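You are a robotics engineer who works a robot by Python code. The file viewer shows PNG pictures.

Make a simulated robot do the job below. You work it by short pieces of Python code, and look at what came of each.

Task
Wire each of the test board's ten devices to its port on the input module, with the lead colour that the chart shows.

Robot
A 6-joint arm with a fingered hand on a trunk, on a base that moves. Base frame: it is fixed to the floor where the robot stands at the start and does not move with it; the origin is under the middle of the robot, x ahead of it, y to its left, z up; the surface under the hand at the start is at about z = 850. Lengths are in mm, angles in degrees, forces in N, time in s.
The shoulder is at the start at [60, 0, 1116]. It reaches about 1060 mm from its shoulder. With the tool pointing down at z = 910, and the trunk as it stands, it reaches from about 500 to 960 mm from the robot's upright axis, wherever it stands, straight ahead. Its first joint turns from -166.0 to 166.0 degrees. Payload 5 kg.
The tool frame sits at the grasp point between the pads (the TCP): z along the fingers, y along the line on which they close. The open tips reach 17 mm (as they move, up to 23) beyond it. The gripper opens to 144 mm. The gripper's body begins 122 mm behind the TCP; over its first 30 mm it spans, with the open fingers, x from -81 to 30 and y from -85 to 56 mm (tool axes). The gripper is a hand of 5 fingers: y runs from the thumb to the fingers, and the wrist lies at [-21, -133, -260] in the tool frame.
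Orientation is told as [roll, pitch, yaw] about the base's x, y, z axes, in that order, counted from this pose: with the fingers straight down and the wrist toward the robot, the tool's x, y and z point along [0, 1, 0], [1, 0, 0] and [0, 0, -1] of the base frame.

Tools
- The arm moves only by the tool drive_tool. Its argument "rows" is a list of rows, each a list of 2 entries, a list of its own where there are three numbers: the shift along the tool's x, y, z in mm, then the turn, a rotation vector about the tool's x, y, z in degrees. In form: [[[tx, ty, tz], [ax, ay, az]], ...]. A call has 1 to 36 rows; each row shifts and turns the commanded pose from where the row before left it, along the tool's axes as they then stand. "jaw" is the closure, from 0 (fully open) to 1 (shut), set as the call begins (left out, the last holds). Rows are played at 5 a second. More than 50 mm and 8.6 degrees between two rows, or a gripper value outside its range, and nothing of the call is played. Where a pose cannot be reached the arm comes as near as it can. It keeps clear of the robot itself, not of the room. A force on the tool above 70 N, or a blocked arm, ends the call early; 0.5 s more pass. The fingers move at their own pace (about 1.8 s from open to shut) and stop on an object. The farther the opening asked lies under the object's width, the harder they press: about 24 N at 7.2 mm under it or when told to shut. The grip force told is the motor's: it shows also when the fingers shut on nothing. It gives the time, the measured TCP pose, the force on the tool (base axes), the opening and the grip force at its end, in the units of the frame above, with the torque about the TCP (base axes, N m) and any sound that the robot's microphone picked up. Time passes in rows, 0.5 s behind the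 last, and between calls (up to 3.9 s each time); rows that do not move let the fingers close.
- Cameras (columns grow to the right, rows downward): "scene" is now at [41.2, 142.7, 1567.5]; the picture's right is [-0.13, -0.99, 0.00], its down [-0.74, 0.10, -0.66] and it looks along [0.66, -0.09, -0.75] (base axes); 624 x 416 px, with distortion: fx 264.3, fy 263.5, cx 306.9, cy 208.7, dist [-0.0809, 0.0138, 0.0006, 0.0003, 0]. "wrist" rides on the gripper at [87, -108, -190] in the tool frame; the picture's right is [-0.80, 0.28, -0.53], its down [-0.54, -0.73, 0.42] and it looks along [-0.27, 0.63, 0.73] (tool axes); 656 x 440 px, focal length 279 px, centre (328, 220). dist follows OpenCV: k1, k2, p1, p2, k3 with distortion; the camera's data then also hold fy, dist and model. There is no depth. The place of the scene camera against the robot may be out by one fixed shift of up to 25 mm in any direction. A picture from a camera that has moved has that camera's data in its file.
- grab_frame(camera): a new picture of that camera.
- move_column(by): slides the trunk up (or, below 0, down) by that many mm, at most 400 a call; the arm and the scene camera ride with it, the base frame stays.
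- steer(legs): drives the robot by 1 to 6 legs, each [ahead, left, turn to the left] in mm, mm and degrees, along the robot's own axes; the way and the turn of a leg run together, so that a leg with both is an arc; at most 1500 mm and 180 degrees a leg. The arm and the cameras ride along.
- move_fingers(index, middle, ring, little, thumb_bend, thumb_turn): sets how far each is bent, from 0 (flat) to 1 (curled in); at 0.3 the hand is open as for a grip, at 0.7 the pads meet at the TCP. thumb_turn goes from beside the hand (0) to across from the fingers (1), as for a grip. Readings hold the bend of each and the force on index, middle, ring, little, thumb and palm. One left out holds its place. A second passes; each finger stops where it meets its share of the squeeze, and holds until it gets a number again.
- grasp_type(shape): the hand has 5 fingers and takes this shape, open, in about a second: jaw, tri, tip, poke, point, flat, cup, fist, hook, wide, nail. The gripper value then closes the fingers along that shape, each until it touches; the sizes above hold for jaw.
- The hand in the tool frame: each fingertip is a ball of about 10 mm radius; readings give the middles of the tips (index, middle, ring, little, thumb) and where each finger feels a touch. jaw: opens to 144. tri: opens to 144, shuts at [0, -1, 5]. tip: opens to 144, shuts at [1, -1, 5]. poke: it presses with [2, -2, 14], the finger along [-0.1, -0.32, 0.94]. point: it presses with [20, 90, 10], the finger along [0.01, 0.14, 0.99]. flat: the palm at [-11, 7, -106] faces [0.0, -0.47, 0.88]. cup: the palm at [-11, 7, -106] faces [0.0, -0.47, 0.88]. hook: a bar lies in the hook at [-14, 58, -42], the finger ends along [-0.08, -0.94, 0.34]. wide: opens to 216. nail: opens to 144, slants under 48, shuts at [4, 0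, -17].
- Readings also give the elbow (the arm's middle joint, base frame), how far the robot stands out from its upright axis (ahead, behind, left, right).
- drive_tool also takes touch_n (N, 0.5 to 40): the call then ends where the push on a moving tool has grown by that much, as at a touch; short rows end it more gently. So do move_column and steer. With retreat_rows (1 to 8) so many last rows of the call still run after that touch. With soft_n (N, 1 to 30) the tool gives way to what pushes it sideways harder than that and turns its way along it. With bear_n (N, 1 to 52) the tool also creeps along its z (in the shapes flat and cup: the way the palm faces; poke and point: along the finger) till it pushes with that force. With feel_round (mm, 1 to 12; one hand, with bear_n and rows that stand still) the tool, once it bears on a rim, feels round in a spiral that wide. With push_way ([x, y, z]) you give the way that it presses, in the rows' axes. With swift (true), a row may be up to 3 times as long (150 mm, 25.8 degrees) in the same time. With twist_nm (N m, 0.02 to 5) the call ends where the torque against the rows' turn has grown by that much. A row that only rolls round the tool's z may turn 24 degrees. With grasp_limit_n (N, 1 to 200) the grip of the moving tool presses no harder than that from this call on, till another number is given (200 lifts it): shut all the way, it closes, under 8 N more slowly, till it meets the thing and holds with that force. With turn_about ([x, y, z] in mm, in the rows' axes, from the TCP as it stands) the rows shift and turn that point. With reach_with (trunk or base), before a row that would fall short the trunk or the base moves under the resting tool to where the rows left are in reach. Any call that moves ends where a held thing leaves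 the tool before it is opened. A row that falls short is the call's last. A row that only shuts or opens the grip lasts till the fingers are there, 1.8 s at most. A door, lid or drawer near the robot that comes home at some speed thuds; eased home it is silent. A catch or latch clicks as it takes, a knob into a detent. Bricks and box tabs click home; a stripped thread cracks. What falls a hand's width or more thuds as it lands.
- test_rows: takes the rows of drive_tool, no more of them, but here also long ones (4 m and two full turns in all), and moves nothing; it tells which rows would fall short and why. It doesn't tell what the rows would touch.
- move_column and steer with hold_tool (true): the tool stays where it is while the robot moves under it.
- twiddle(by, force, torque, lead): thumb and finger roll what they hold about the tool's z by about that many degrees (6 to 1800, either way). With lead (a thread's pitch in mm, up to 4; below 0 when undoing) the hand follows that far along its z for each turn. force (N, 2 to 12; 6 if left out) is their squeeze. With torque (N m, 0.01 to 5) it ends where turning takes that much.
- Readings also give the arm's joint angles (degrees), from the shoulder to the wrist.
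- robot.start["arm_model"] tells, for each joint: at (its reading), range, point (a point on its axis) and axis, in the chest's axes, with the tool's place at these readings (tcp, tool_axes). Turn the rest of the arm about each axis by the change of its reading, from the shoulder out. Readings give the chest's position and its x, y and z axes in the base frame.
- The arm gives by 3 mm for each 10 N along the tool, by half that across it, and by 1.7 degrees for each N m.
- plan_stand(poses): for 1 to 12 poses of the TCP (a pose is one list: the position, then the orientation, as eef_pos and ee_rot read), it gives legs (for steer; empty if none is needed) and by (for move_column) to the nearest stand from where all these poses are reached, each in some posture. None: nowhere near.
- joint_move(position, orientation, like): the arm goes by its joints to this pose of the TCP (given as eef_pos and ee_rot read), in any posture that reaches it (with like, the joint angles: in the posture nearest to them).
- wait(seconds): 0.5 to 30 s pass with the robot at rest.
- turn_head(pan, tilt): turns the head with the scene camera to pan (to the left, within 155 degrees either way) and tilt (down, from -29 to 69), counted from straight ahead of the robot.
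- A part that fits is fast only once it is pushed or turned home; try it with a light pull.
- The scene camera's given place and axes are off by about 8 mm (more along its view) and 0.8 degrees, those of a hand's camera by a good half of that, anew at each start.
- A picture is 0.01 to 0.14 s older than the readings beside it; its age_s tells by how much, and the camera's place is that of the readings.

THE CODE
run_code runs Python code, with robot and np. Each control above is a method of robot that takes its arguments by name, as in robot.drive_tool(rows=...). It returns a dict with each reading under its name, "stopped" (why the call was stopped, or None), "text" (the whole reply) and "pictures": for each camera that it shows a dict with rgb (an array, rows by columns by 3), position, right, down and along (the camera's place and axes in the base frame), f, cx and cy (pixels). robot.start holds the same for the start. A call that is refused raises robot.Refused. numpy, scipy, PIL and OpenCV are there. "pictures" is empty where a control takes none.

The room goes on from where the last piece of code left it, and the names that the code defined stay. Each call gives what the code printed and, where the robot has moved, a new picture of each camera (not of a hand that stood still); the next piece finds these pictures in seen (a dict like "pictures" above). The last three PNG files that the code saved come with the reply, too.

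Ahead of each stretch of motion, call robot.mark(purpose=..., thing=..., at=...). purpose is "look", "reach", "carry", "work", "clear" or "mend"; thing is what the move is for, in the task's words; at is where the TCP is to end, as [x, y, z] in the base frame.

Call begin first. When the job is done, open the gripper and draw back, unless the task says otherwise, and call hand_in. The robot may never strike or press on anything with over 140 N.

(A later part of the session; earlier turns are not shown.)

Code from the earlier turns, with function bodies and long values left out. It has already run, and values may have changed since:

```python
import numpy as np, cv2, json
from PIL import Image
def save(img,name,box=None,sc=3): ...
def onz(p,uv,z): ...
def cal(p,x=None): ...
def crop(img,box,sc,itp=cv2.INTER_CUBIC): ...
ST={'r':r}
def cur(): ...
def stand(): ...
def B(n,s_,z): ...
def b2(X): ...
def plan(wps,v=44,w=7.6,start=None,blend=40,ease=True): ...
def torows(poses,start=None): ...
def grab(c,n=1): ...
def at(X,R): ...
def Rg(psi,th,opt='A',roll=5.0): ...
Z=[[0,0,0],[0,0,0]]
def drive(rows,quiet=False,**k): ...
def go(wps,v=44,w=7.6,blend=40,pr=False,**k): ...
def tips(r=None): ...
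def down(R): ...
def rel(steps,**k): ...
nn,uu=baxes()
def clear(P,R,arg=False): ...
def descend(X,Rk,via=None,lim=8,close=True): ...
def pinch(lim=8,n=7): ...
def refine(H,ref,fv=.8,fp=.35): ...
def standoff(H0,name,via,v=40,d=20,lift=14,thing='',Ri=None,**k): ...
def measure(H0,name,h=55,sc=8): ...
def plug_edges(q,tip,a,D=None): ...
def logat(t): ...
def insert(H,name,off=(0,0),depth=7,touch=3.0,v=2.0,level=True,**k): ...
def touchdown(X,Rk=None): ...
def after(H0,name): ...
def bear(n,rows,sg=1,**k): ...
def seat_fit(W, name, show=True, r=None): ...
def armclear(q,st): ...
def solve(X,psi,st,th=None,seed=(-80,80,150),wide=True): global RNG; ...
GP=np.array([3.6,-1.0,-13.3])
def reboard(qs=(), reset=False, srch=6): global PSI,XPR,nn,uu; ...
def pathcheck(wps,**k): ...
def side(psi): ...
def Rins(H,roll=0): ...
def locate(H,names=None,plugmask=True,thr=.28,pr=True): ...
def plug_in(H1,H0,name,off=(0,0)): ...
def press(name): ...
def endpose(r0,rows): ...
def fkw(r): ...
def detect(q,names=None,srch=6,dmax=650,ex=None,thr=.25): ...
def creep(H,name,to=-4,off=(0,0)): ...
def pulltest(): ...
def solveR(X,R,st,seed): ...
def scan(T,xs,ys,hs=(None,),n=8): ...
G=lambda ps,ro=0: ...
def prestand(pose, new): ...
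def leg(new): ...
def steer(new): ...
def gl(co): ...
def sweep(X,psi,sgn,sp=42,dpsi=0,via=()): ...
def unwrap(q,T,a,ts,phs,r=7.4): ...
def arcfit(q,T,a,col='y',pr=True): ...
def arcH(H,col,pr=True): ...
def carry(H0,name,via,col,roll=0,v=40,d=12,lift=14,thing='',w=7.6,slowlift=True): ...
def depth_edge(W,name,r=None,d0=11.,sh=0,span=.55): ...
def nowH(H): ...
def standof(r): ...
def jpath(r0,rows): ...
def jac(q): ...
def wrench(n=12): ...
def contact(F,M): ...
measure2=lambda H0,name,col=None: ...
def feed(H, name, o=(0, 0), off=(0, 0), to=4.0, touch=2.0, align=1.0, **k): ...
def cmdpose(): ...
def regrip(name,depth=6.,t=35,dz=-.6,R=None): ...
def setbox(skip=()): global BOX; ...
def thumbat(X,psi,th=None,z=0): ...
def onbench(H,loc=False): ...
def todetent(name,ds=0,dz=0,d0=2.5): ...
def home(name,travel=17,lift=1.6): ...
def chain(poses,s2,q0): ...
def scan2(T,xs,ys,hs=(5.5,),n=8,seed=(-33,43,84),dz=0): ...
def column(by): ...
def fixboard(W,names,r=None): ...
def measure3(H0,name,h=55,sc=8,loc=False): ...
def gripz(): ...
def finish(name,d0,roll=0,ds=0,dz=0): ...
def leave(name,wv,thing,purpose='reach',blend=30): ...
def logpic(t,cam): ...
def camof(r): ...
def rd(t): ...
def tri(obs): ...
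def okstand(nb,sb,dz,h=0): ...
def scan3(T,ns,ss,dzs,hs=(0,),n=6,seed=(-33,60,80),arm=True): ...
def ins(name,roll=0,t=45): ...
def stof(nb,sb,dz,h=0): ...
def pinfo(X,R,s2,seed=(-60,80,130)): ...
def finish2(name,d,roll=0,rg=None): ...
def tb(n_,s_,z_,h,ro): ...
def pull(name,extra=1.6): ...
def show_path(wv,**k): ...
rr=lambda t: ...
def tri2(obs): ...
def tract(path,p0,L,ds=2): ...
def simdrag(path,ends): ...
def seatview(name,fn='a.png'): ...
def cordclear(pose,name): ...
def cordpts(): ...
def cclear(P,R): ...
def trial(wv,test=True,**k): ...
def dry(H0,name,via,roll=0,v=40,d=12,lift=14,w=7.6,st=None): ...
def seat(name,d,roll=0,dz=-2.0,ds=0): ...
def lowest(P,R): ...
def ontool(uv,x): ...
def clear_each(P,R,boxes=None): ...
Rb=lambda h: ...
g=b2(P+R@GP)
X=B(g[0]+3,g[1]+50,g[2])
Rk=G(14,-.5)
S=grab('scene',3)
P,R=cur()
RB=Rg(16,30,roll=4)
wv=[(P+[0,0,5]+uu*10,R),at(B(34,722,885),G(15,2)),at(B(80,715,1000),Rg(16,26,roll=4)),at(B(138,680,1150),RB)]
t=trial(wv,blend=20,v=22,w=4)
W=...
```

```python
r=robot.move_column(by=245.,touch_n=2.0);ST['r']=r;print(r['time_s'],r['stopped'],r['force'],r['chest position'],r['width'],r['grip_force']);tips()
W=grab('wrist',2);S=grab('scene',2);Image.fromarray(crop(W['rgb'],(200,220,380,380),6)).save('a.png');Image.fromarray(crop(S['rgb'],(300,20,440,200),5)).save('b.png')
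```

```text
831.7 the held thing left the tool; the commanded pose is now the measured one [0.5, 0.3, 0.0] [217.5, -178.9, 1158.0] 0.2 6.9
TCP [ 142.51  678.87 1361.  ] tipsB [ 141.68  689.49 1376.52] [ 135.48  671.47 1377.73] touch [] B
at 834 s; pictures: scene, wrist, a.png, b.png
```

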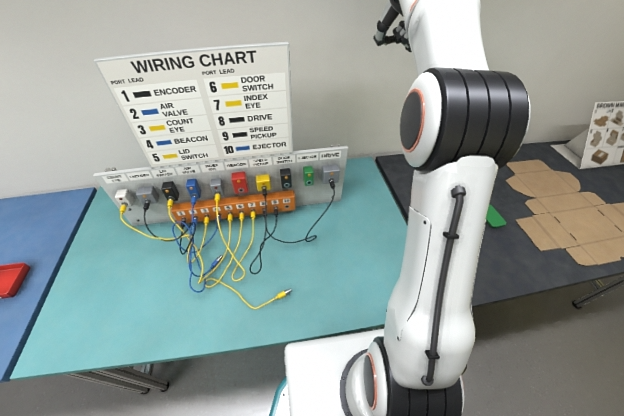

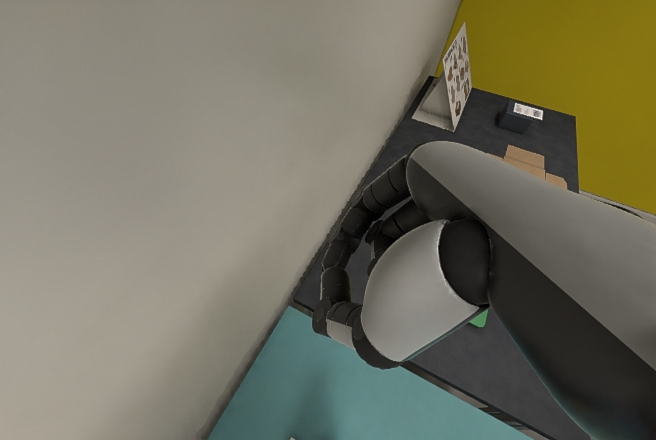

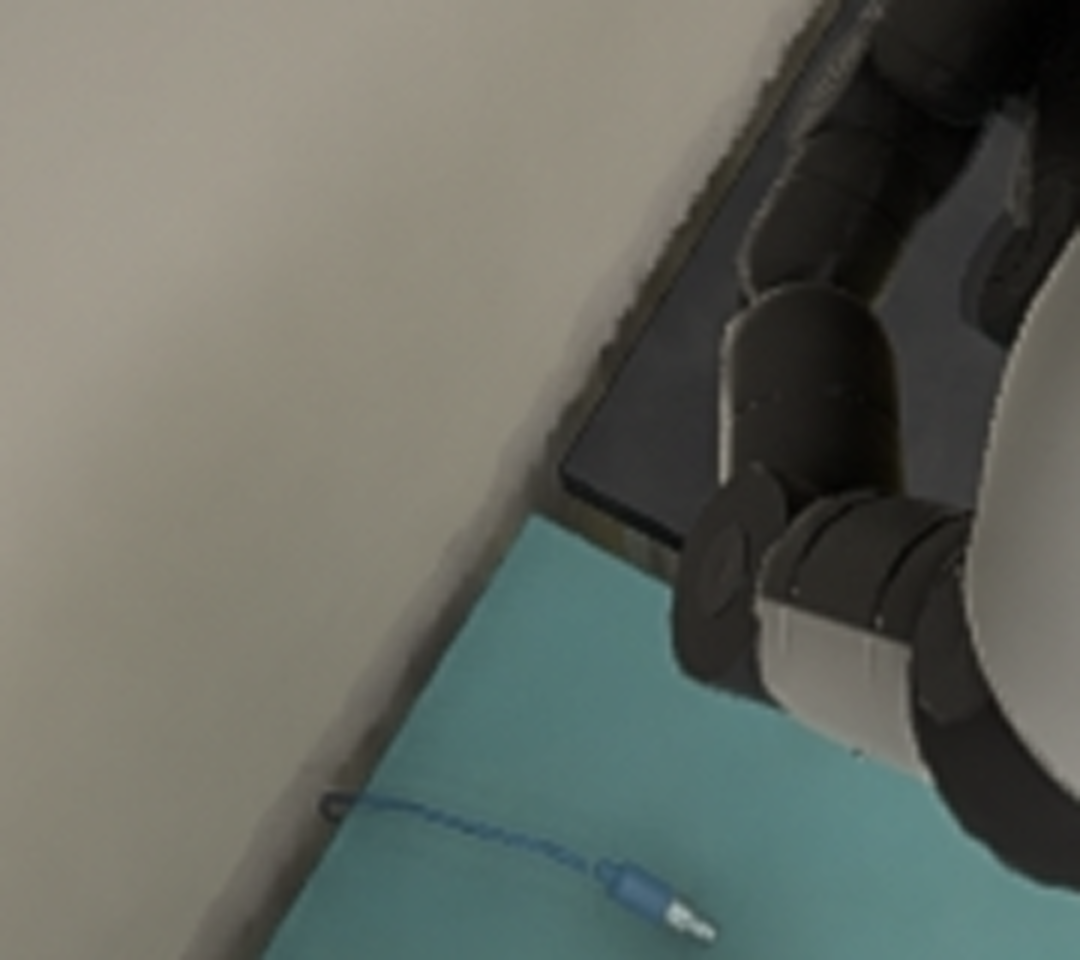

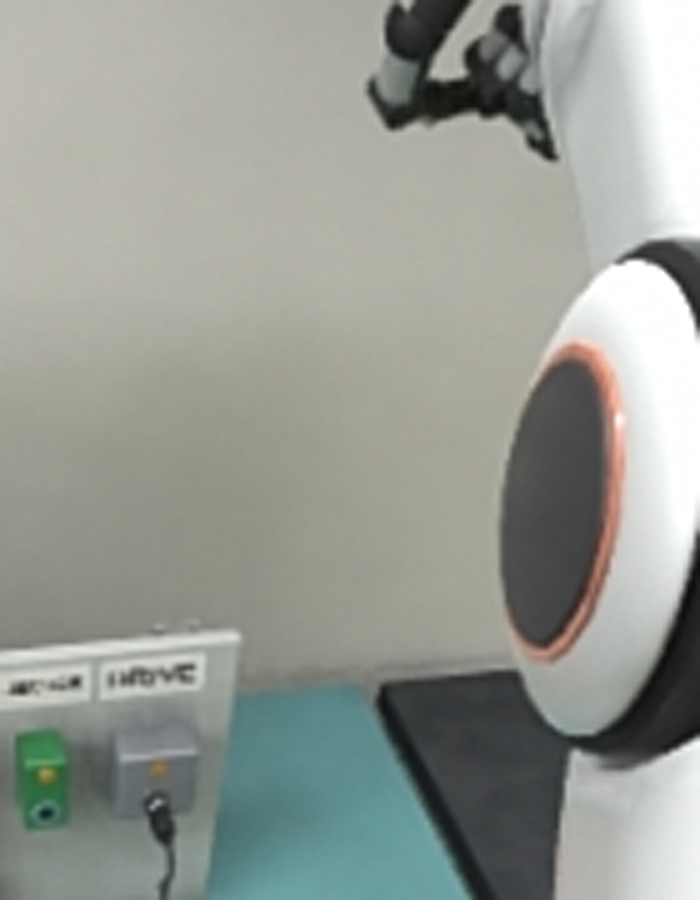

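```python
print(r['text'][-400:])
W=grab('wrist',3);S=grab('scene',3)
Image.fromarray(cv2.resize(W['rgb'],None,fx=2,fy=2,interpolation=cv2.INTER_CUBIC)).save('a.png')
Image.fromarray(cv2.resize(S['rgb'],None,fx=2,fy=2,interpolation=cv2.INTER_CUBIC)).save('b.png')
```

```text
-193.9, 1460.1]
trunk travel left (down, up): [-565.0, 25.0]
robot x, y, heading: [214.1, -176.8, 4.0]
stands out: [821.0, 319.0, 319.0, 319.0]
chest position: [217.5, -178.9, 1158.0]
chest axes: [[0.9976, 0.0691, -0.0014], [-0.0691, 0.9976, 0.0], [0.0014, 0.0001, 1.0]]
head pan, tilt: [-7.8, 48.6]
heard: thud, thud
stopped: the held thing left the tool; the commanded pose is now the measured one
at 834 s; pictures: a.png, b.png
```

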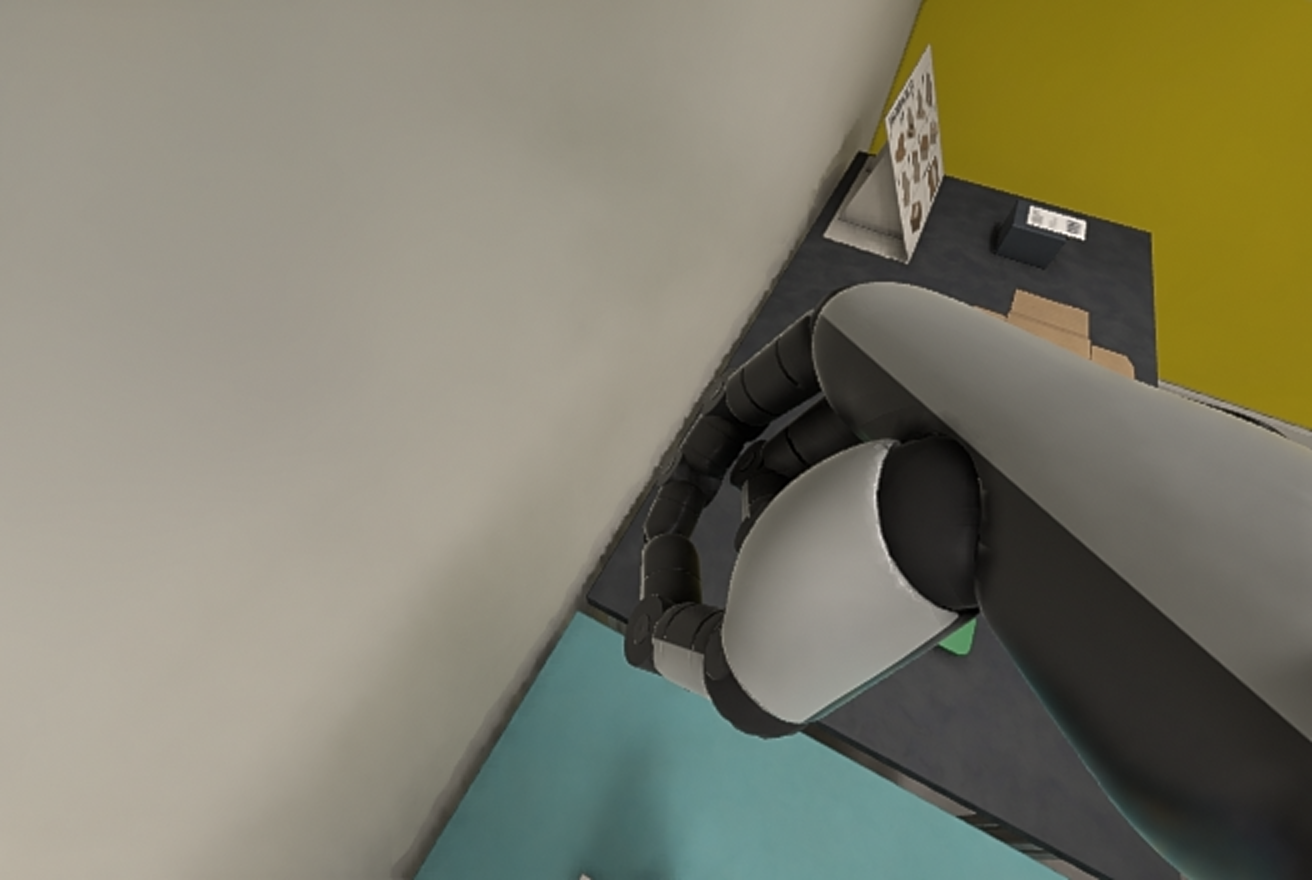

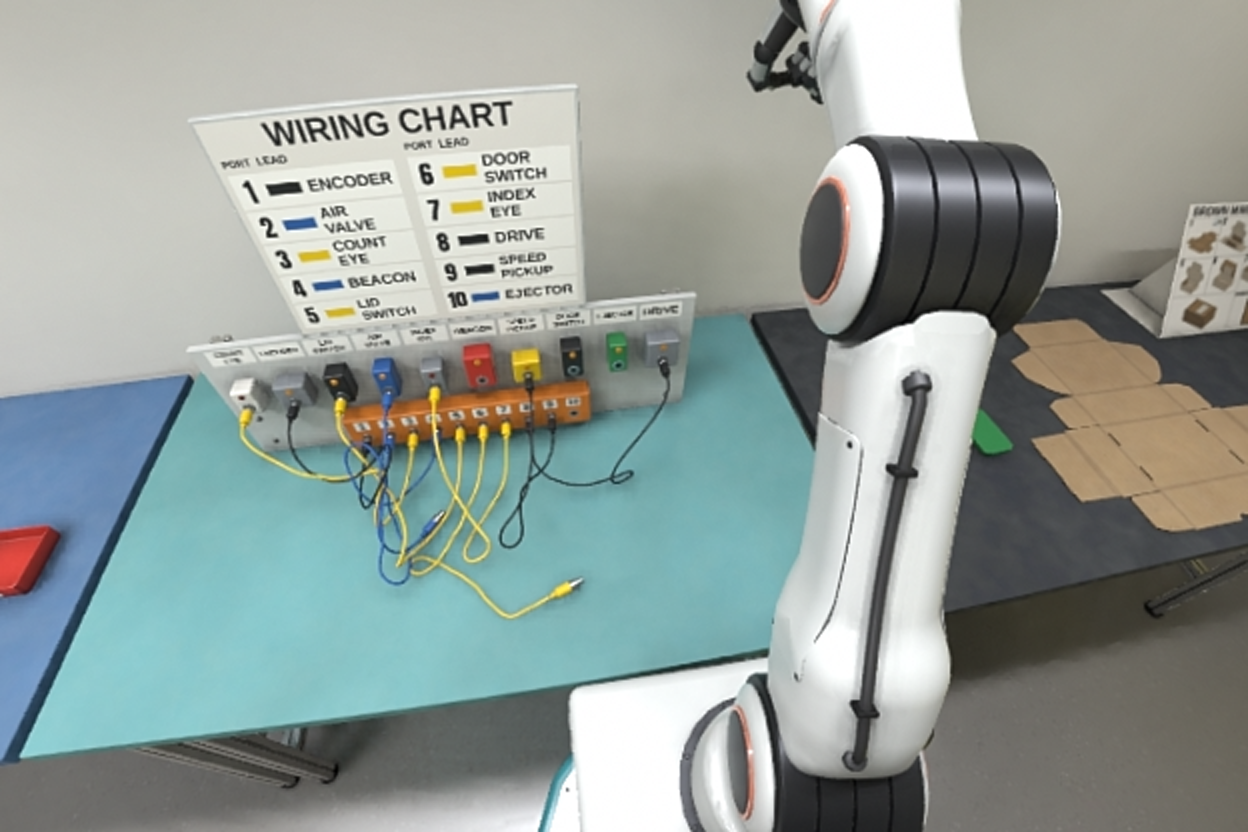

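```python
for t,uvs in[(566.6,[(420,112),(470,100),(520,100),(575,78),(640,40),(200,60),(100,5),(380,110)]),(564.9,[(470,160),(540,165),(580,125),(630,180),(300,20),(200,5)]),(738.6,[])]:
    q=camof(rr(t))
    for uv in uvs: print(t,uv,b2(onz(q,uv,0)).round())
print(b2(np.array([0,0,0.])),robot.start['arm_model'])
```

```text
566.6 (420, 112) [-1569. -1030.     0.]
566.6 (470, 100) [-1668. -1693.     0.]
566.6 (520, 100) [-1603. -2338.     0.]
566.6 (575, 78) [-1935. -3851.     0.]
566.6 (640, 40) [-3246. -8465.     0.]
566.6 (200, 60) [-2394.   430.     0.]
566.6 (100, 5) [-3272.  1009.     0.]
566.6 (380, 110) [-1638.  -689.     0.]
564.9 (470, 160) [-1612.  -625.     0.]
564.9 (540, 165) [-1682. -1244.     0.]
564.9 (580, 125) [-2429. -2142.     0.]
564.9 (630, 180) [-1671. -2099.     0.]
564.9 (300, 20) [-3502.   612.     0.]
564.9 (200, 5) [-3309.  1530.     0.]
[-857.5   283.56    0.  ] {'at': [20.14, -21.01, 0.0, 126.34, 6.03, 47.57, -42.91], 'range': [[-164.0, 164.0], [-84.0, 118.0], [0.0, 0.0], [2.0, 147.0], [-164.0, 164.0], [-164.0, 164.0], [-172.0, 172.0]], 'point': [[59.8, -0.2, -171.4], [59.7, -0.3, 0.3], [24.0, 12.8, 99.3], [-25.1, 30.7, 344.5], [103.5, -16.4, 347.6], [356.1, -109.1, 273.8], [398.2, -109.0, 217.9]], 'axis': [[0.0003, 0.0002, -1.0], [0.3443, 0.9389, 0.0003], [0.0, 0.0, 0.0], [0.3443, 0.9389, 0.0003], [0.9055, -0.332, -0.2643], [0.772, 0.6341, -0.0442], [0.6021, 0.0002, -0.7985]], 'slides': [False, False, False, False, False, False, False], 'tcp': [489.5, -87.7, 13.7], 'tool_axes': [[0.0001, 1.0, 0.0004], [1.0, -0.0001, 0.0003], [0.0003, 0.0004, -1.0]]}
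at 834 s; pictures: none, as the robot has not moved
```

```python
import inspect
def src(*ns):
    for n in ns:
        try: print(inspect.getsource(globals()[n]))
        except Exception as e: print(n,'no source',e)
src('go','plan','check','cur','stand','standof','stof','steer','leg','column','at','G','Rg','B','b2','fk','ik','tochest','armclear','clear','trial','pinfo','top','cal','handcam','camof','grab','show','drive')
```

```text
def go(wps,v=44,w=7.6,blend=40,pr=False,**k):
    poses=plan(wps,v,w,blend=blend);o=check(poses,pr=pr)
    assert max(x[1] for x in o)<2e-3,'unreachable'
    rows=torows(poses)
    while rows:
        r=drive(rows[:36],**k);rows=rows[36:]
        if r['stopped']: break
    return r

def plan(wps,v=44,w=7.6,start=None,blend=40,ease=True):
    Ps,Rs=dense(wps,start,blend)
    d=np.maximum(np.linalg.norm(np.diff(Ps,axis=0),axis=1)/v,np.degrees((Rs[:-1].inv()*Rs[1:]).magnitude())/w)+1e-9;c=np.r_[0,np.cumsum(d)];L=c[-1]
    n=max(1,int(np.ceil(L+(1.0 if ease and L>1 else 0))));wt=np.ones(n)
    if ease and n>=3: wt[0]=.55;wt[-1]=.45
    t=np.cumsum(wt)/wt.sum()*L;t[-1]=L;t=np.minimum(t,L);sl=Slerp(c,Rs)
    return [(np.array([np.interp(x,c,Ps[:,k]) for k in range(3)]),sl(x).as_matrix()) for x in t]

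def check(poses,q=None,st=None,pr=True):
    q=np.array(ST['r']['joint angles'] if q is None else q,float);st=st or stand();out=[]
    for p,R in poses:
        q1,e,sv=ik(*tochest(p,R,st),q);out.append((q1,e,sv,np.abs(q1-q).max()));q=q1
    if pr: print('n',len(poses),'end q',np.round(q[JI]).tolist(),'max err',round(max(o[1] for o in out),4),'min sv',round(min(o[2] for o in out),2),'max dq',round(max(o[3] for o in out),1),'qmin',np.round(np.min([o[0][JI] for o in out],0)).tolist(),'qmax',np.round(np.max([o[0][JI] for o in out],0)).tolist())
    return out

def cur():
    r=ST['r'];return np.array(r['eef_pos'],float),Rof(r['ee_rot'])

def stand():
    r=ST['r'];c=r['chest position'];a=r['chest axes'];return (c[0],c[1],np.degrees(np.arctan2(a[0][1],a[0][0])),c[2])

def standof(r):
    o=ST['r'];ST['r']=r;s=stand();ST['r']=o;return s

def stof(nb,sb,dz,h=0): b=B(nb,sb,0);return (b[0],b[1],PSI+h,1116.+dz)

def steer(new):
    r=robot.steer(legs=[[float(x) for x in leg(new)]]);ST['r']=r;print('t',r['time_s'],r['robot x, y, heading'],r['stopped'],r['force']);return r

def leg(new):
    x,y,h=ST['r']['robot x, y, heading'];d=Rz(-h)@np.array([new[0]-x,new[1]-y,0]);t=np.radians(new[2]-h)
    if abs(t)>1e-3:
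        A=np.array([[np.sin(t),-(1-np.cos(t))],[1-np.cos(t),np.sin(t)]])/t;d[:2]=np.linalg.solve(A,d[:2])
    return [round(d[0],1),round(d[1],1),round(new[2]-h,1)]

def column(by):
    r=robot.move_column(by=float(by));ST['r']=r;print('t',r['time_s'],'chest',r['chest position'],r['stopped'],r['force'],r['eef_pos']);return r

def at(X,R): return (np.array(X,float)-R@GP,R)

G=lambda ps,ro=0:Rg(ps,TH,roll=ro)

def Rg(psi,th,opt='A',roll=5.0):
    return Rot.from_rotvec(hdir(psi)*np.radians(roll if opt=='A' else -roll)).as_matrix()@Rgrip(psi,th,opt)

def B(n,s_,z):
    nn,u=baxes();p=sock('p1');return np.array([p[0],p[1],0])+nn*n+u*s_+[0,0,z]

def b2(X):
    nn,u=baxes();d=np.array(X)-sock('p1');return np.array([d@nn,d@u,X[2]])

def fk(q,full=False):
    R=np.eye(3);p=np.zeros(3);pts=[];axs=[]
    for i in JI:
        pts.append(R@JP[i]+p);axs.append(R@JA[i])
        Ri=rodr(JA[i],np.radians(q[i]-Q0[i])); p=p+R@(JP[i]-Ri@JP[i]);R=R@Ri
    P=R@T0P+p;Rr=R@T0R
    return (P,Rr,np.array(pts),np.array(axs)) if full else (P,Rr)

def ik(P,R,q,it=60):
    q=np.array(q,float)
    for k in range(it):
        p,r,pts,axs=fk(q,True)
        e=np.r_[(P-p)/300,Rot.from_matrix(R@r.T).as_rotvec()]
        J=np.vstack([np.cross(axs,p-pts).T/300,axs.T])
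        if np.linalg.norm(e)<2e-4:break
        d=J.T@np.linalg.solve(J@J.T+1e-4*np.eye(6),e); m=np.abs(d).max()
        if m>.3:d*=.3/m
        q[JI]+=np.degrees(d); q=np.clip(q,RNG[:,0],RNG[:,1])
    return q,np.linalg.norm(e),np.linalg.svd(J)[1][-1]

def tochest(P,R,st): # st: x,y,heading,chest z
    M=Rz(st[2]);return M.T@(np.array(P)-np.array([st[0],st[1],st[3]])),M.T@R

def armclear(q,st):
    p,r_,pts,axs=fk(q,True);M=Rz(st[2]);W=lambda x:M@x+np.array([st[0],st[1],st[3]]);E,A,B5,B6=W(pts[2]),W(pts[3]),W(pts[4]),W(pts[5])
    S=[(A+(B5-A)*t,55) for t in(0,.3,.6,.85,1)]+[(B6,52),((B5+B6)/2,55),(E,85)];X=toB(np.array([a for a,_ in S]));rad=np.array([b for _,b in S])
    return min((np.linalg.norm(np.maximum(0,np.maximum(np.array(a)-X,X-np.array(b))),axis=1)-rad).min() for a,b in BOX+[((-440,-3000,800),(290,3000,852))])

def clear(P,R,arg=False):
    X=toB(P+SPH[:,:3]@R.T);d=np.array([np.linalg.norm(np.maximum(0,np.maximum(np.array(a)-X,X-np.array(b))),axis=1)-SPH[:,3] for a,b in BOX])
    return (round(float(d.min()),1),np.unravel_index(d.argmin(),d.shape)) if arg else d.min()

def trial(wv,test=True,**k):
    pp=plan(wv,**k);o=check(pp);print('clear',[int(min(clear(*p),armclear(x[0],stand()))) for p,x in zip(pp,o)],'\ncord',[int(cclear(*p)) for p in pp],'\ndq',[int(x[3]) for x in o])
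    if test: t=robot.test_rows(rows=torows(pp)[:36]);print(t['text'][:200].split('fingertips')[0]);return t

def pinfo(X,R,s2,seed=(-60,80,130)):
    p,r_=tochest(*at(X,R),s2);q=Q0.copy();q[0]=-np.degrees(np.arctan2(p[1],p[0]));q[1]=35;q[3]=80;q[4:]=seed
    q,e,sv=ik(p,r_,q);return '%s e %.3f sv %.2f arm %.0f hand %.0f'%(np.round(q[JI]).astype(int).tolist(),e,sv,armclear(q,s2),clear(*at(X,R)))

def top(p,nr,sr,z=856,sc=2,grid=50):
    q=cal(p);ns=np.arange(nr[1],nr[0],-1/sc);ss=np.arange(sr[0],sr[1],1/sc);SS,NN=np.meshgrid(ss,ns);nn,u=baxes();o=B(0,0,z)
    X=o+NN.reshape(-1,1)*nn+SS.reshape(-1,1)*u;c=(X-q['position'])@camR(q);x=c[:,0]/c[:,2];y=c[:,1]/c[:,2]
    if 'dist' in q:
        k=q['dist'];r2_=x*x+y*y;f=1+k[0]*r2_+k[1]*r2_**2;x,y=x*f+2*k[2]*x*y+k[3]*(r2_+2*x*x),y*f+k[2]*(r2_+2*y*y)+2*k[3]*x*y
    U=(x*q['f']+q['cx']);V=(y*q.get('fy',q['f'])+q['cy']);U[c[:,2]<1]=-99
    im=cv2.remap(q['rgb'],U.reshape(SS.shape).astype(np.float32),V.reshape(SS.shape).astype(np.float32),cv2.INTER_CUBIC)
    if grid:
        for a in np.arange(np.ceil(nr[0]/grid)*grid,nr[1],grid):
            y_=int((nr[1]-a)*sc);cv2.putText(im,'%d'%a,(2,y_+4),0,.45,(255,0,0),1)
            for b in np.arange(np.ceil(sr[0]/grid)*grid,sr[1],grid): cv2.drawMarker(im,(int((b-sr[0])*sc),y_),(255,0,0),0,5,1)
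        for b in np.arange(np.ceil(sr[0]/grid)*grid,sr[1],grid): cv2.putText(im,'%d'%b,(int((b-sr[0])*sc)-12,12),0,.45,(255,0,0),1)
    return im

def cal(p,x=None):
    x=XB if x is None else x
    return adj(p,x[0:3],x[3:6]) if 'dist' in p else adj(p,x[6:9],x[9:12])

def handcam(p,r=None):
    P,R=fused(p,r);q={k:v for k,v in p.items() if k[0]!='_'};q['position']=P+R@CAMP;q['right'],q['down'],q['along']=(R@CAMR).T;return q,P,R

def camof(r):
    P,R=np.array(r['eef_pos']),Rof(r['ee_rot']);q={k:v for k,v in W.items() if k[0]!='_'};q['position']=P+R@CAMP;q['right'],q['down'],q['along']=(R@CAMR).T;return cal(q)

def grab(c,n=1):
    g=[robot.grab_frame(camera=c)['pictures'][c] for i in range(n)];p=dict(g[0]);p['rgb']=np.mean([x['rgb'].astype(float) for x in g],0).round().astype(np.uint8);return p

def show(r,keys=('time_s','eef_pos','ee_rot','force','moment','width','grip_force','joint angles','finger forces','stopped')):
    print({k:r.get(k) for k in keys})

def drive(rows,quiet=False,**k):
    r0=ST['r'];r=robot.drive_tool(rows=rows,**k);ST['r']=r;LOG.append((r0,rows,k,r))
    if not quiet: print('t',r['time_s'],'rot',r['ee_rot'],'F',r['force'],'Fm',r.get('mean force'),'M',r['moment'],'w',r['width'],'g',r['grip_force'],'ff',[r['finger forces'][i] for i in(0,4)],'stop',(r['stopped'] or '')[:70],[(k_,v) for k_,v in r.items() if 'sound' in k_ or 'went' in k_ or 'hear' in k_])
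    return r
at 834 s; pictures: none, as the robot has not moved
```

```python
S=grab('scene',2);W=grab('wrist',2)
save(S['rgb'],'a.png',sc=2);save(W['rgb'],'b.png',sc=2)
print(S['position'],S['along'],ST['r'].get('head'))
```

```text
[ 249.4  -34.5 1608.9] [ 0.66 -0.04 -0.75] None
at 834 s; pictures: a.png, b.png
```

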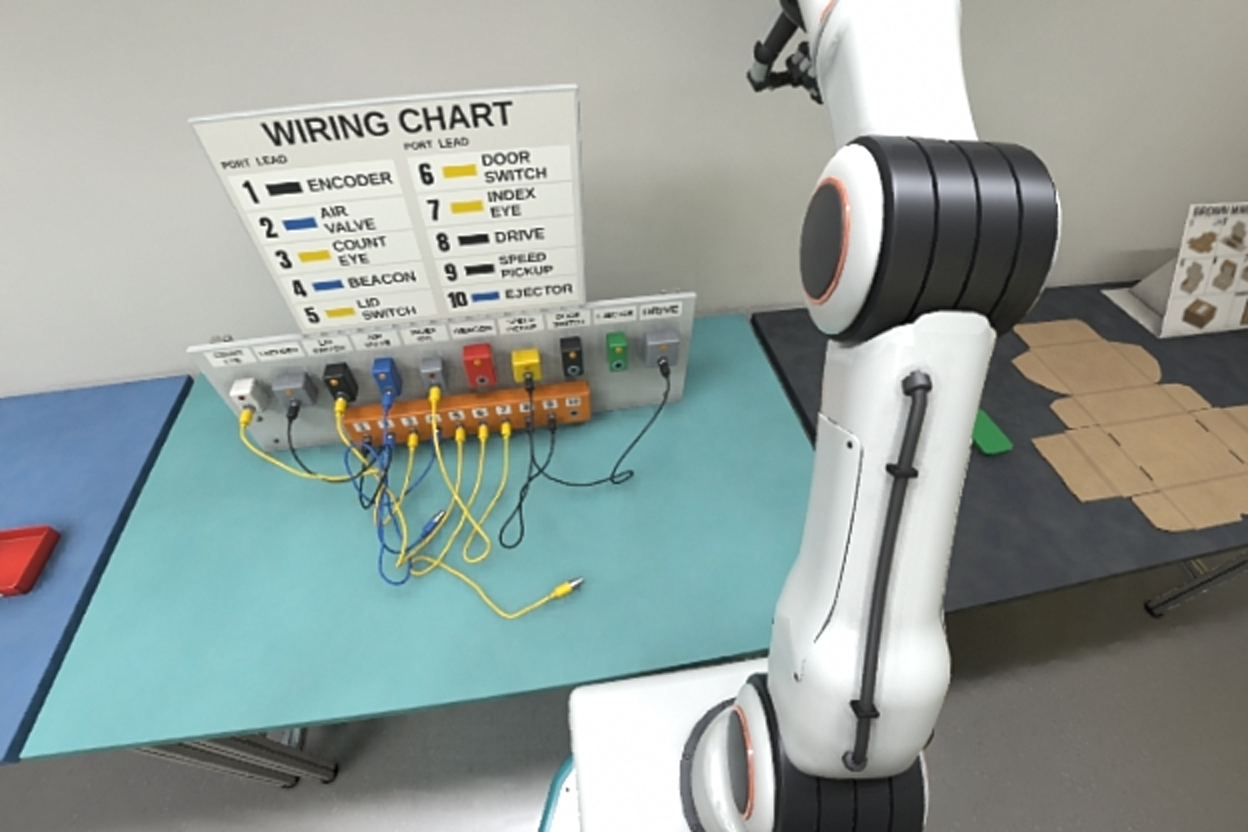

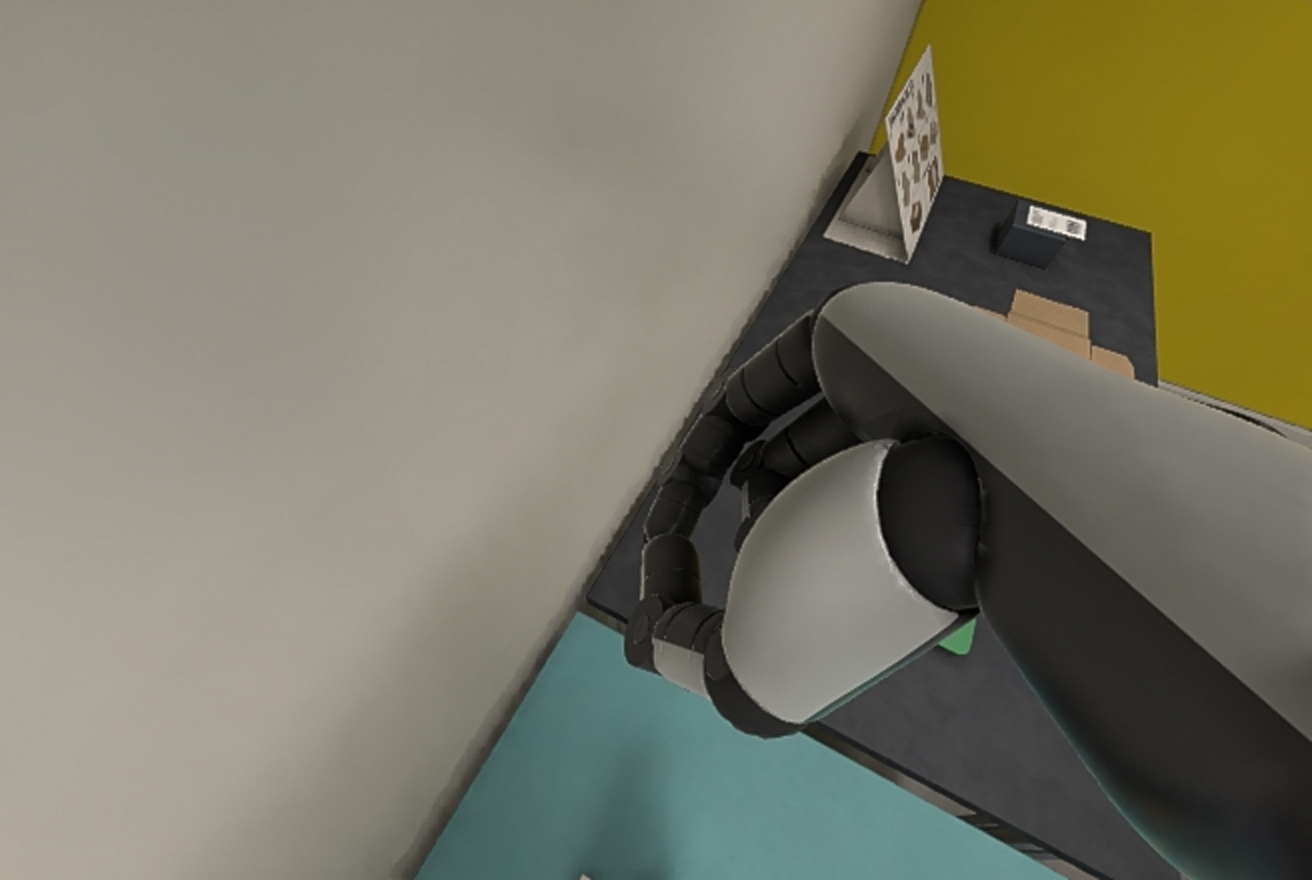

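```python
print(b2(cur()[0]),b2([*ST['r']['robot x, y, heading'][:2],0]))
b=B(-1090,400,0);x,y,h=ST['r']['robot x, y, heading']
P,R=cur();end=P+np.array([b[0]-x,b[1]-y,-380])
print(b2(end),leg((b[0],b[1],h)))
robot.mark(purpose='mend',thing='blue lead that fell behind the bench',at=end.tolist())
r=steer((b[0],b[1],h));print(b2(cur()[0]),r['stands out'])
if not r['stopped']:
    print('lowest after',lowest(cur()[0]-[0,0,380],cur()[1]))
    r=column(-380)
S=grab('scene',4);save(S['rgb'],'a.png',sc=2)
```

```text
[ 142.51  678.87 1361.  ] [-660.81  479.54    0.  ]
[-286.68  599.33  981.  ] [np.float64(-430.9), np.float64(69.4), 0.0]
t 836.6 [-214.5, -143.0, 4.8] None [-0.4, 0.6, 0.2]
[-282.83  596.07 1360.1 ] [825.0, 319.0, 319.0, 319.0]
lowest after 140.09565616652037
t 841.8 chest [-214.1, -142.0, 777.8] None [0.1, 0.2, -0.8] [600.0, -257.6, 981.3]
at 842 s; pictures: scene, wrist, a.png
```

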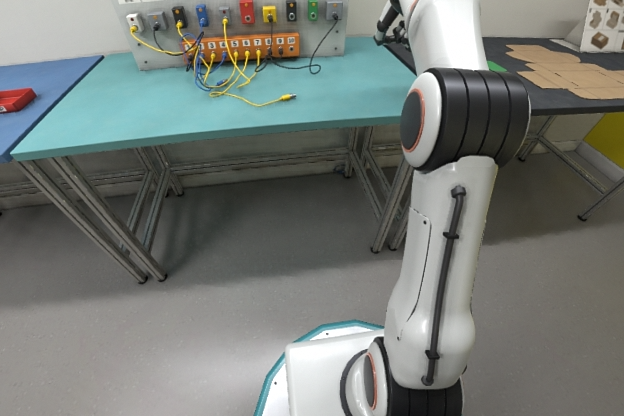

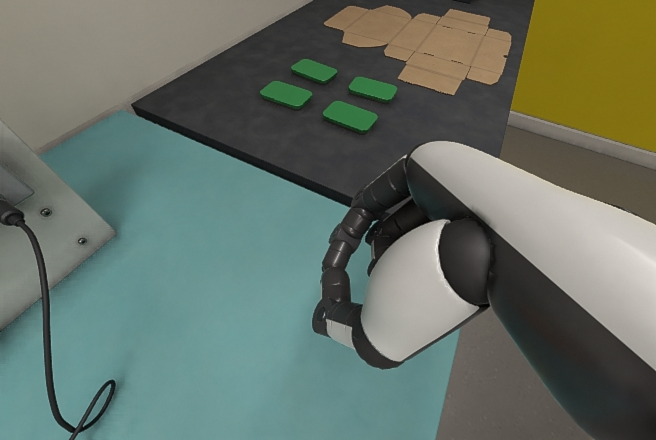

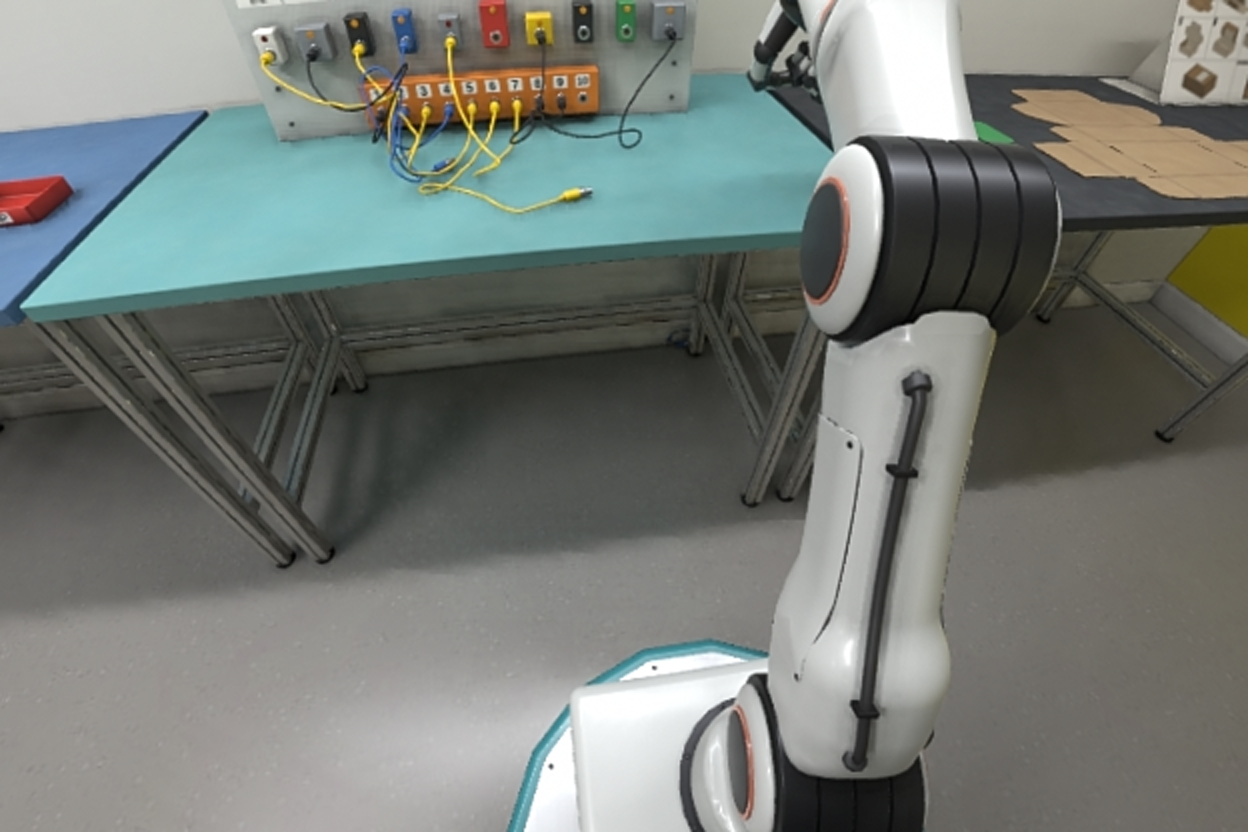

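```python
S=grab('scene',16)
def bright(img,g=0.6,k=1.0):
    return (255*np.clip(img/255*k,0,1)**g).astype(np.uint8)
im=crop(bright(S['rgb'],0.9,2.2),(290,115,420,265),8);Image.fromarray(im).save('a.png')
im=crop(bright(S['rgb'],0.9,2.6),(320,145,365,185),24);Image.fromarray(im).save('b.png')
Sc=cal(S)
for nm,uv in dict(blue=(339,170),rearleg=(348,177),frontleg=(375,251),Lrear=(179.5,194.5),Lfront=(162.5,279),wall=(260,182)).items():
    print(nm,np.round(b2(onz(Sc,uv,3))))
```

```text
blue [307. 696.   3.]
rearleg [227. 740.   3.]
frontleg [-368.  734.    3.]
Lrear [ 234. -382.    3.]
Lfront [-368. -377.    3.]
wall [268. 145.   3.]
at 842 s; pictures: a.png, b.png
```

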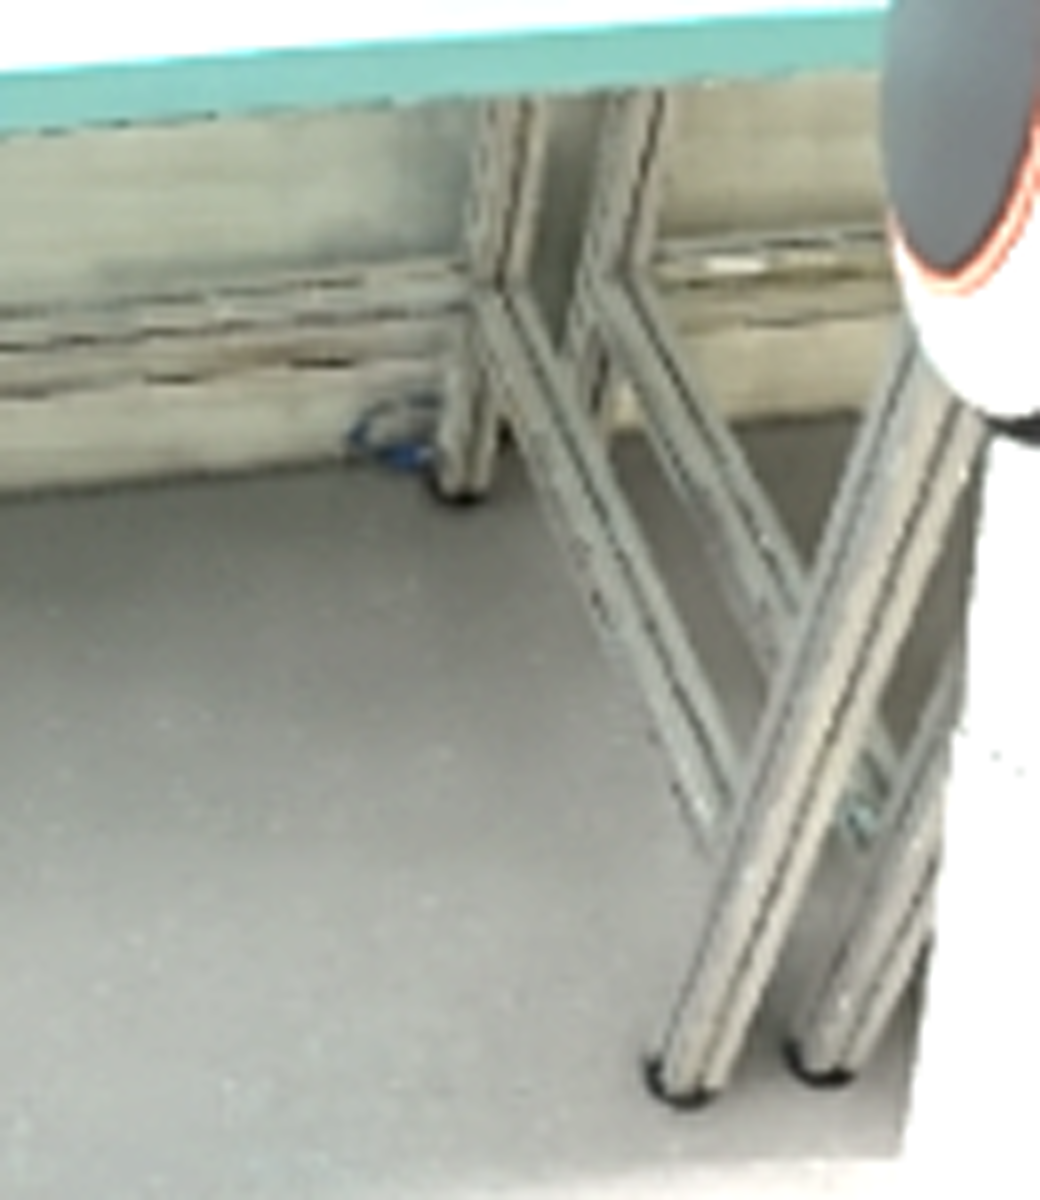

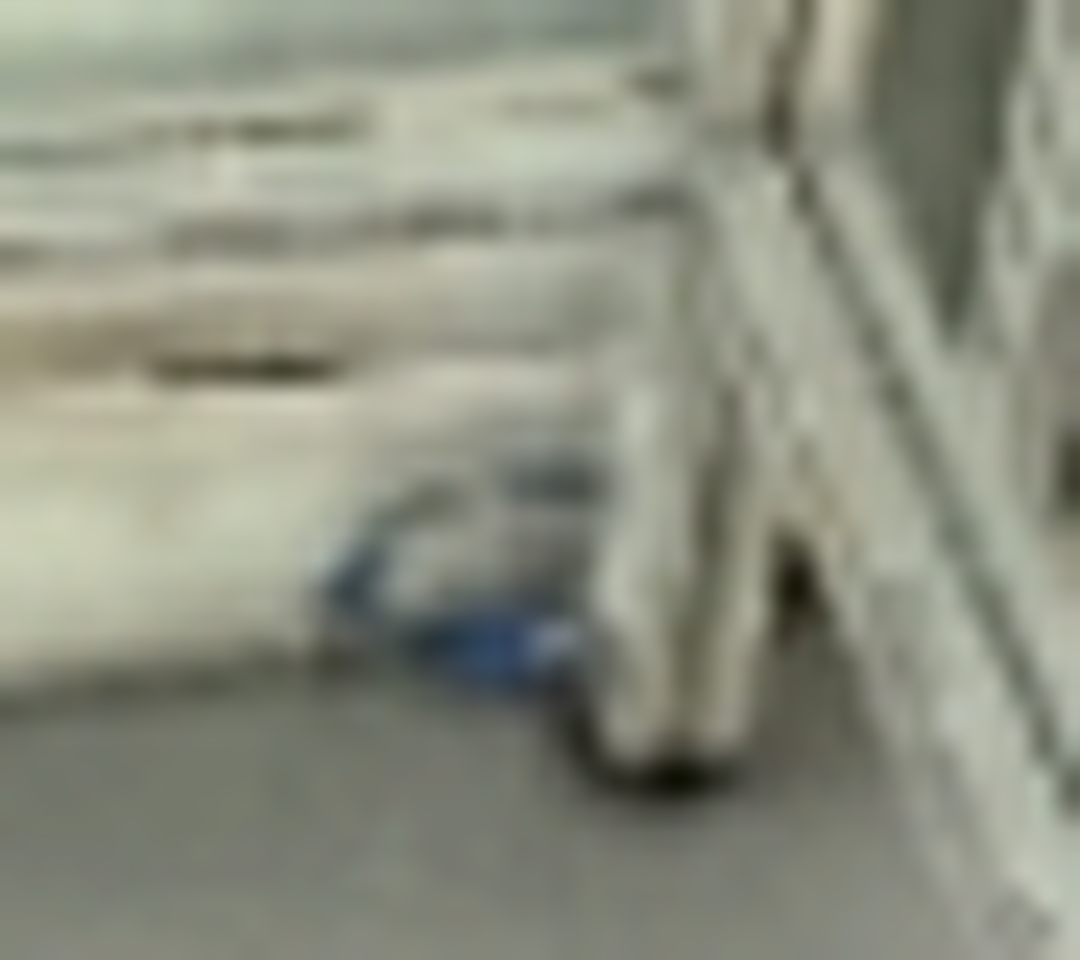

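```python
def onn(p,uv,n):
    o=np.array(p['position']);d=onz(p,uv,0)-o if True else None
    ob=b2(o);db=b2(o+d)-ob;t=(n-ob[0])/db[0];return ob+db*t
def ons(p,uv,s):
    o=np.array(p['position']);d=onz(p,uv,0)-o
    ob=b2(o);db=b2(o+d)-ob;t=(s-ob[1])/db[1];return ob+db*t
pb=lambda x,y:(320+x/24-.5,145+y/24-.5)
pa=lambda x,y:(290+x/8-.5,115+y/8-.5)
print('plug',np.round(b2(onz(Sc,pb(480,655),7))),'tip',np.round(b2(onz(Sc,pb(560,640),7))),'relief',np.round(b2(onz(Sc,pb(400,645),7))))
print('skirt base',np.round(b2(onz(Sc,pb(100,690),0))),np.round(b2(onz(Sc,pa(750,422),0))))
print('foot front',np.round(b2(onz(Sc,pb(670,795),0))),'foot left',np.round(b2(onz(Sc,pb(555,710),5))))
for n_ in (255,270,280):
    print('loop',n_,np.round(onn(Sc,pb(340,590),n_)),np.round(onn(Sc,pb(440,495),n_)),np.round(onn(Sc,pb(580,480),n_)))
for y in (80,130,220,260,370): print('bar line',y,np.round(onn(Sc,pb(400,y),215)),np.round(onn(Sc,pb(400,y),235)),np.round(onn(Sc,pb(400,y),283)))
print('side bar',np.round(ons(Sc,pa(710,860),717)),np.round(ons(Sc,pa(740,770),737)),np.round(ons(Sc,pa(515,290),737)))
print('table edge lower',np.round(onn(Sc,pa(300,113),-440)),np.round(onn(Sc,pa(300,50),-440)))
im=crop(bright(S['rgb'],0.9,2.2),(60,120,260,290),6);Image.fromarray(im).save('a.png')
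```

```text
plug [284. 694.   7.] tip [287. 718.   7.] relief [292. 672.   7.]
skirt base [293. 584.   0.] [ 294. 1019.    0.]
foot front [225. 736.   0.] foot left [260. 710.   5.]
loop 255 [255. 641.  63.] [255. 667.  94.] [255. 707.  94.]
loop 270 [270. 646.  49.] [270. 672.  81.] [270. 712.  81.]
loop 280 [280. 649.  41.] [280. 675.  72.] [280. 715.  73.]
bar line 80 [215. 631. 265.] [235. 637. 250.] [283. 652. 214.]
bar line 130 [215. 633. 250.] [235. 639. 235.] [283. 653. 198.]
bar line 220 [215. 635. 221.] [235. 641. 206.] [283. 656. 168.]
bar line 260 [215. 636. 208.] [235. 642. 192.] [283. 657. 154.]
bar line 370 [215. 640. 172.] [235. 646. 156.] [283. 660. 116.]
side bar [-333.  717.  217.] [-302.  737.  261.] [191. 737. 250.]
table edge lower [-440.  404.  825.] [-440.  402.  849.]
at 842 s; pictures: a.png
```

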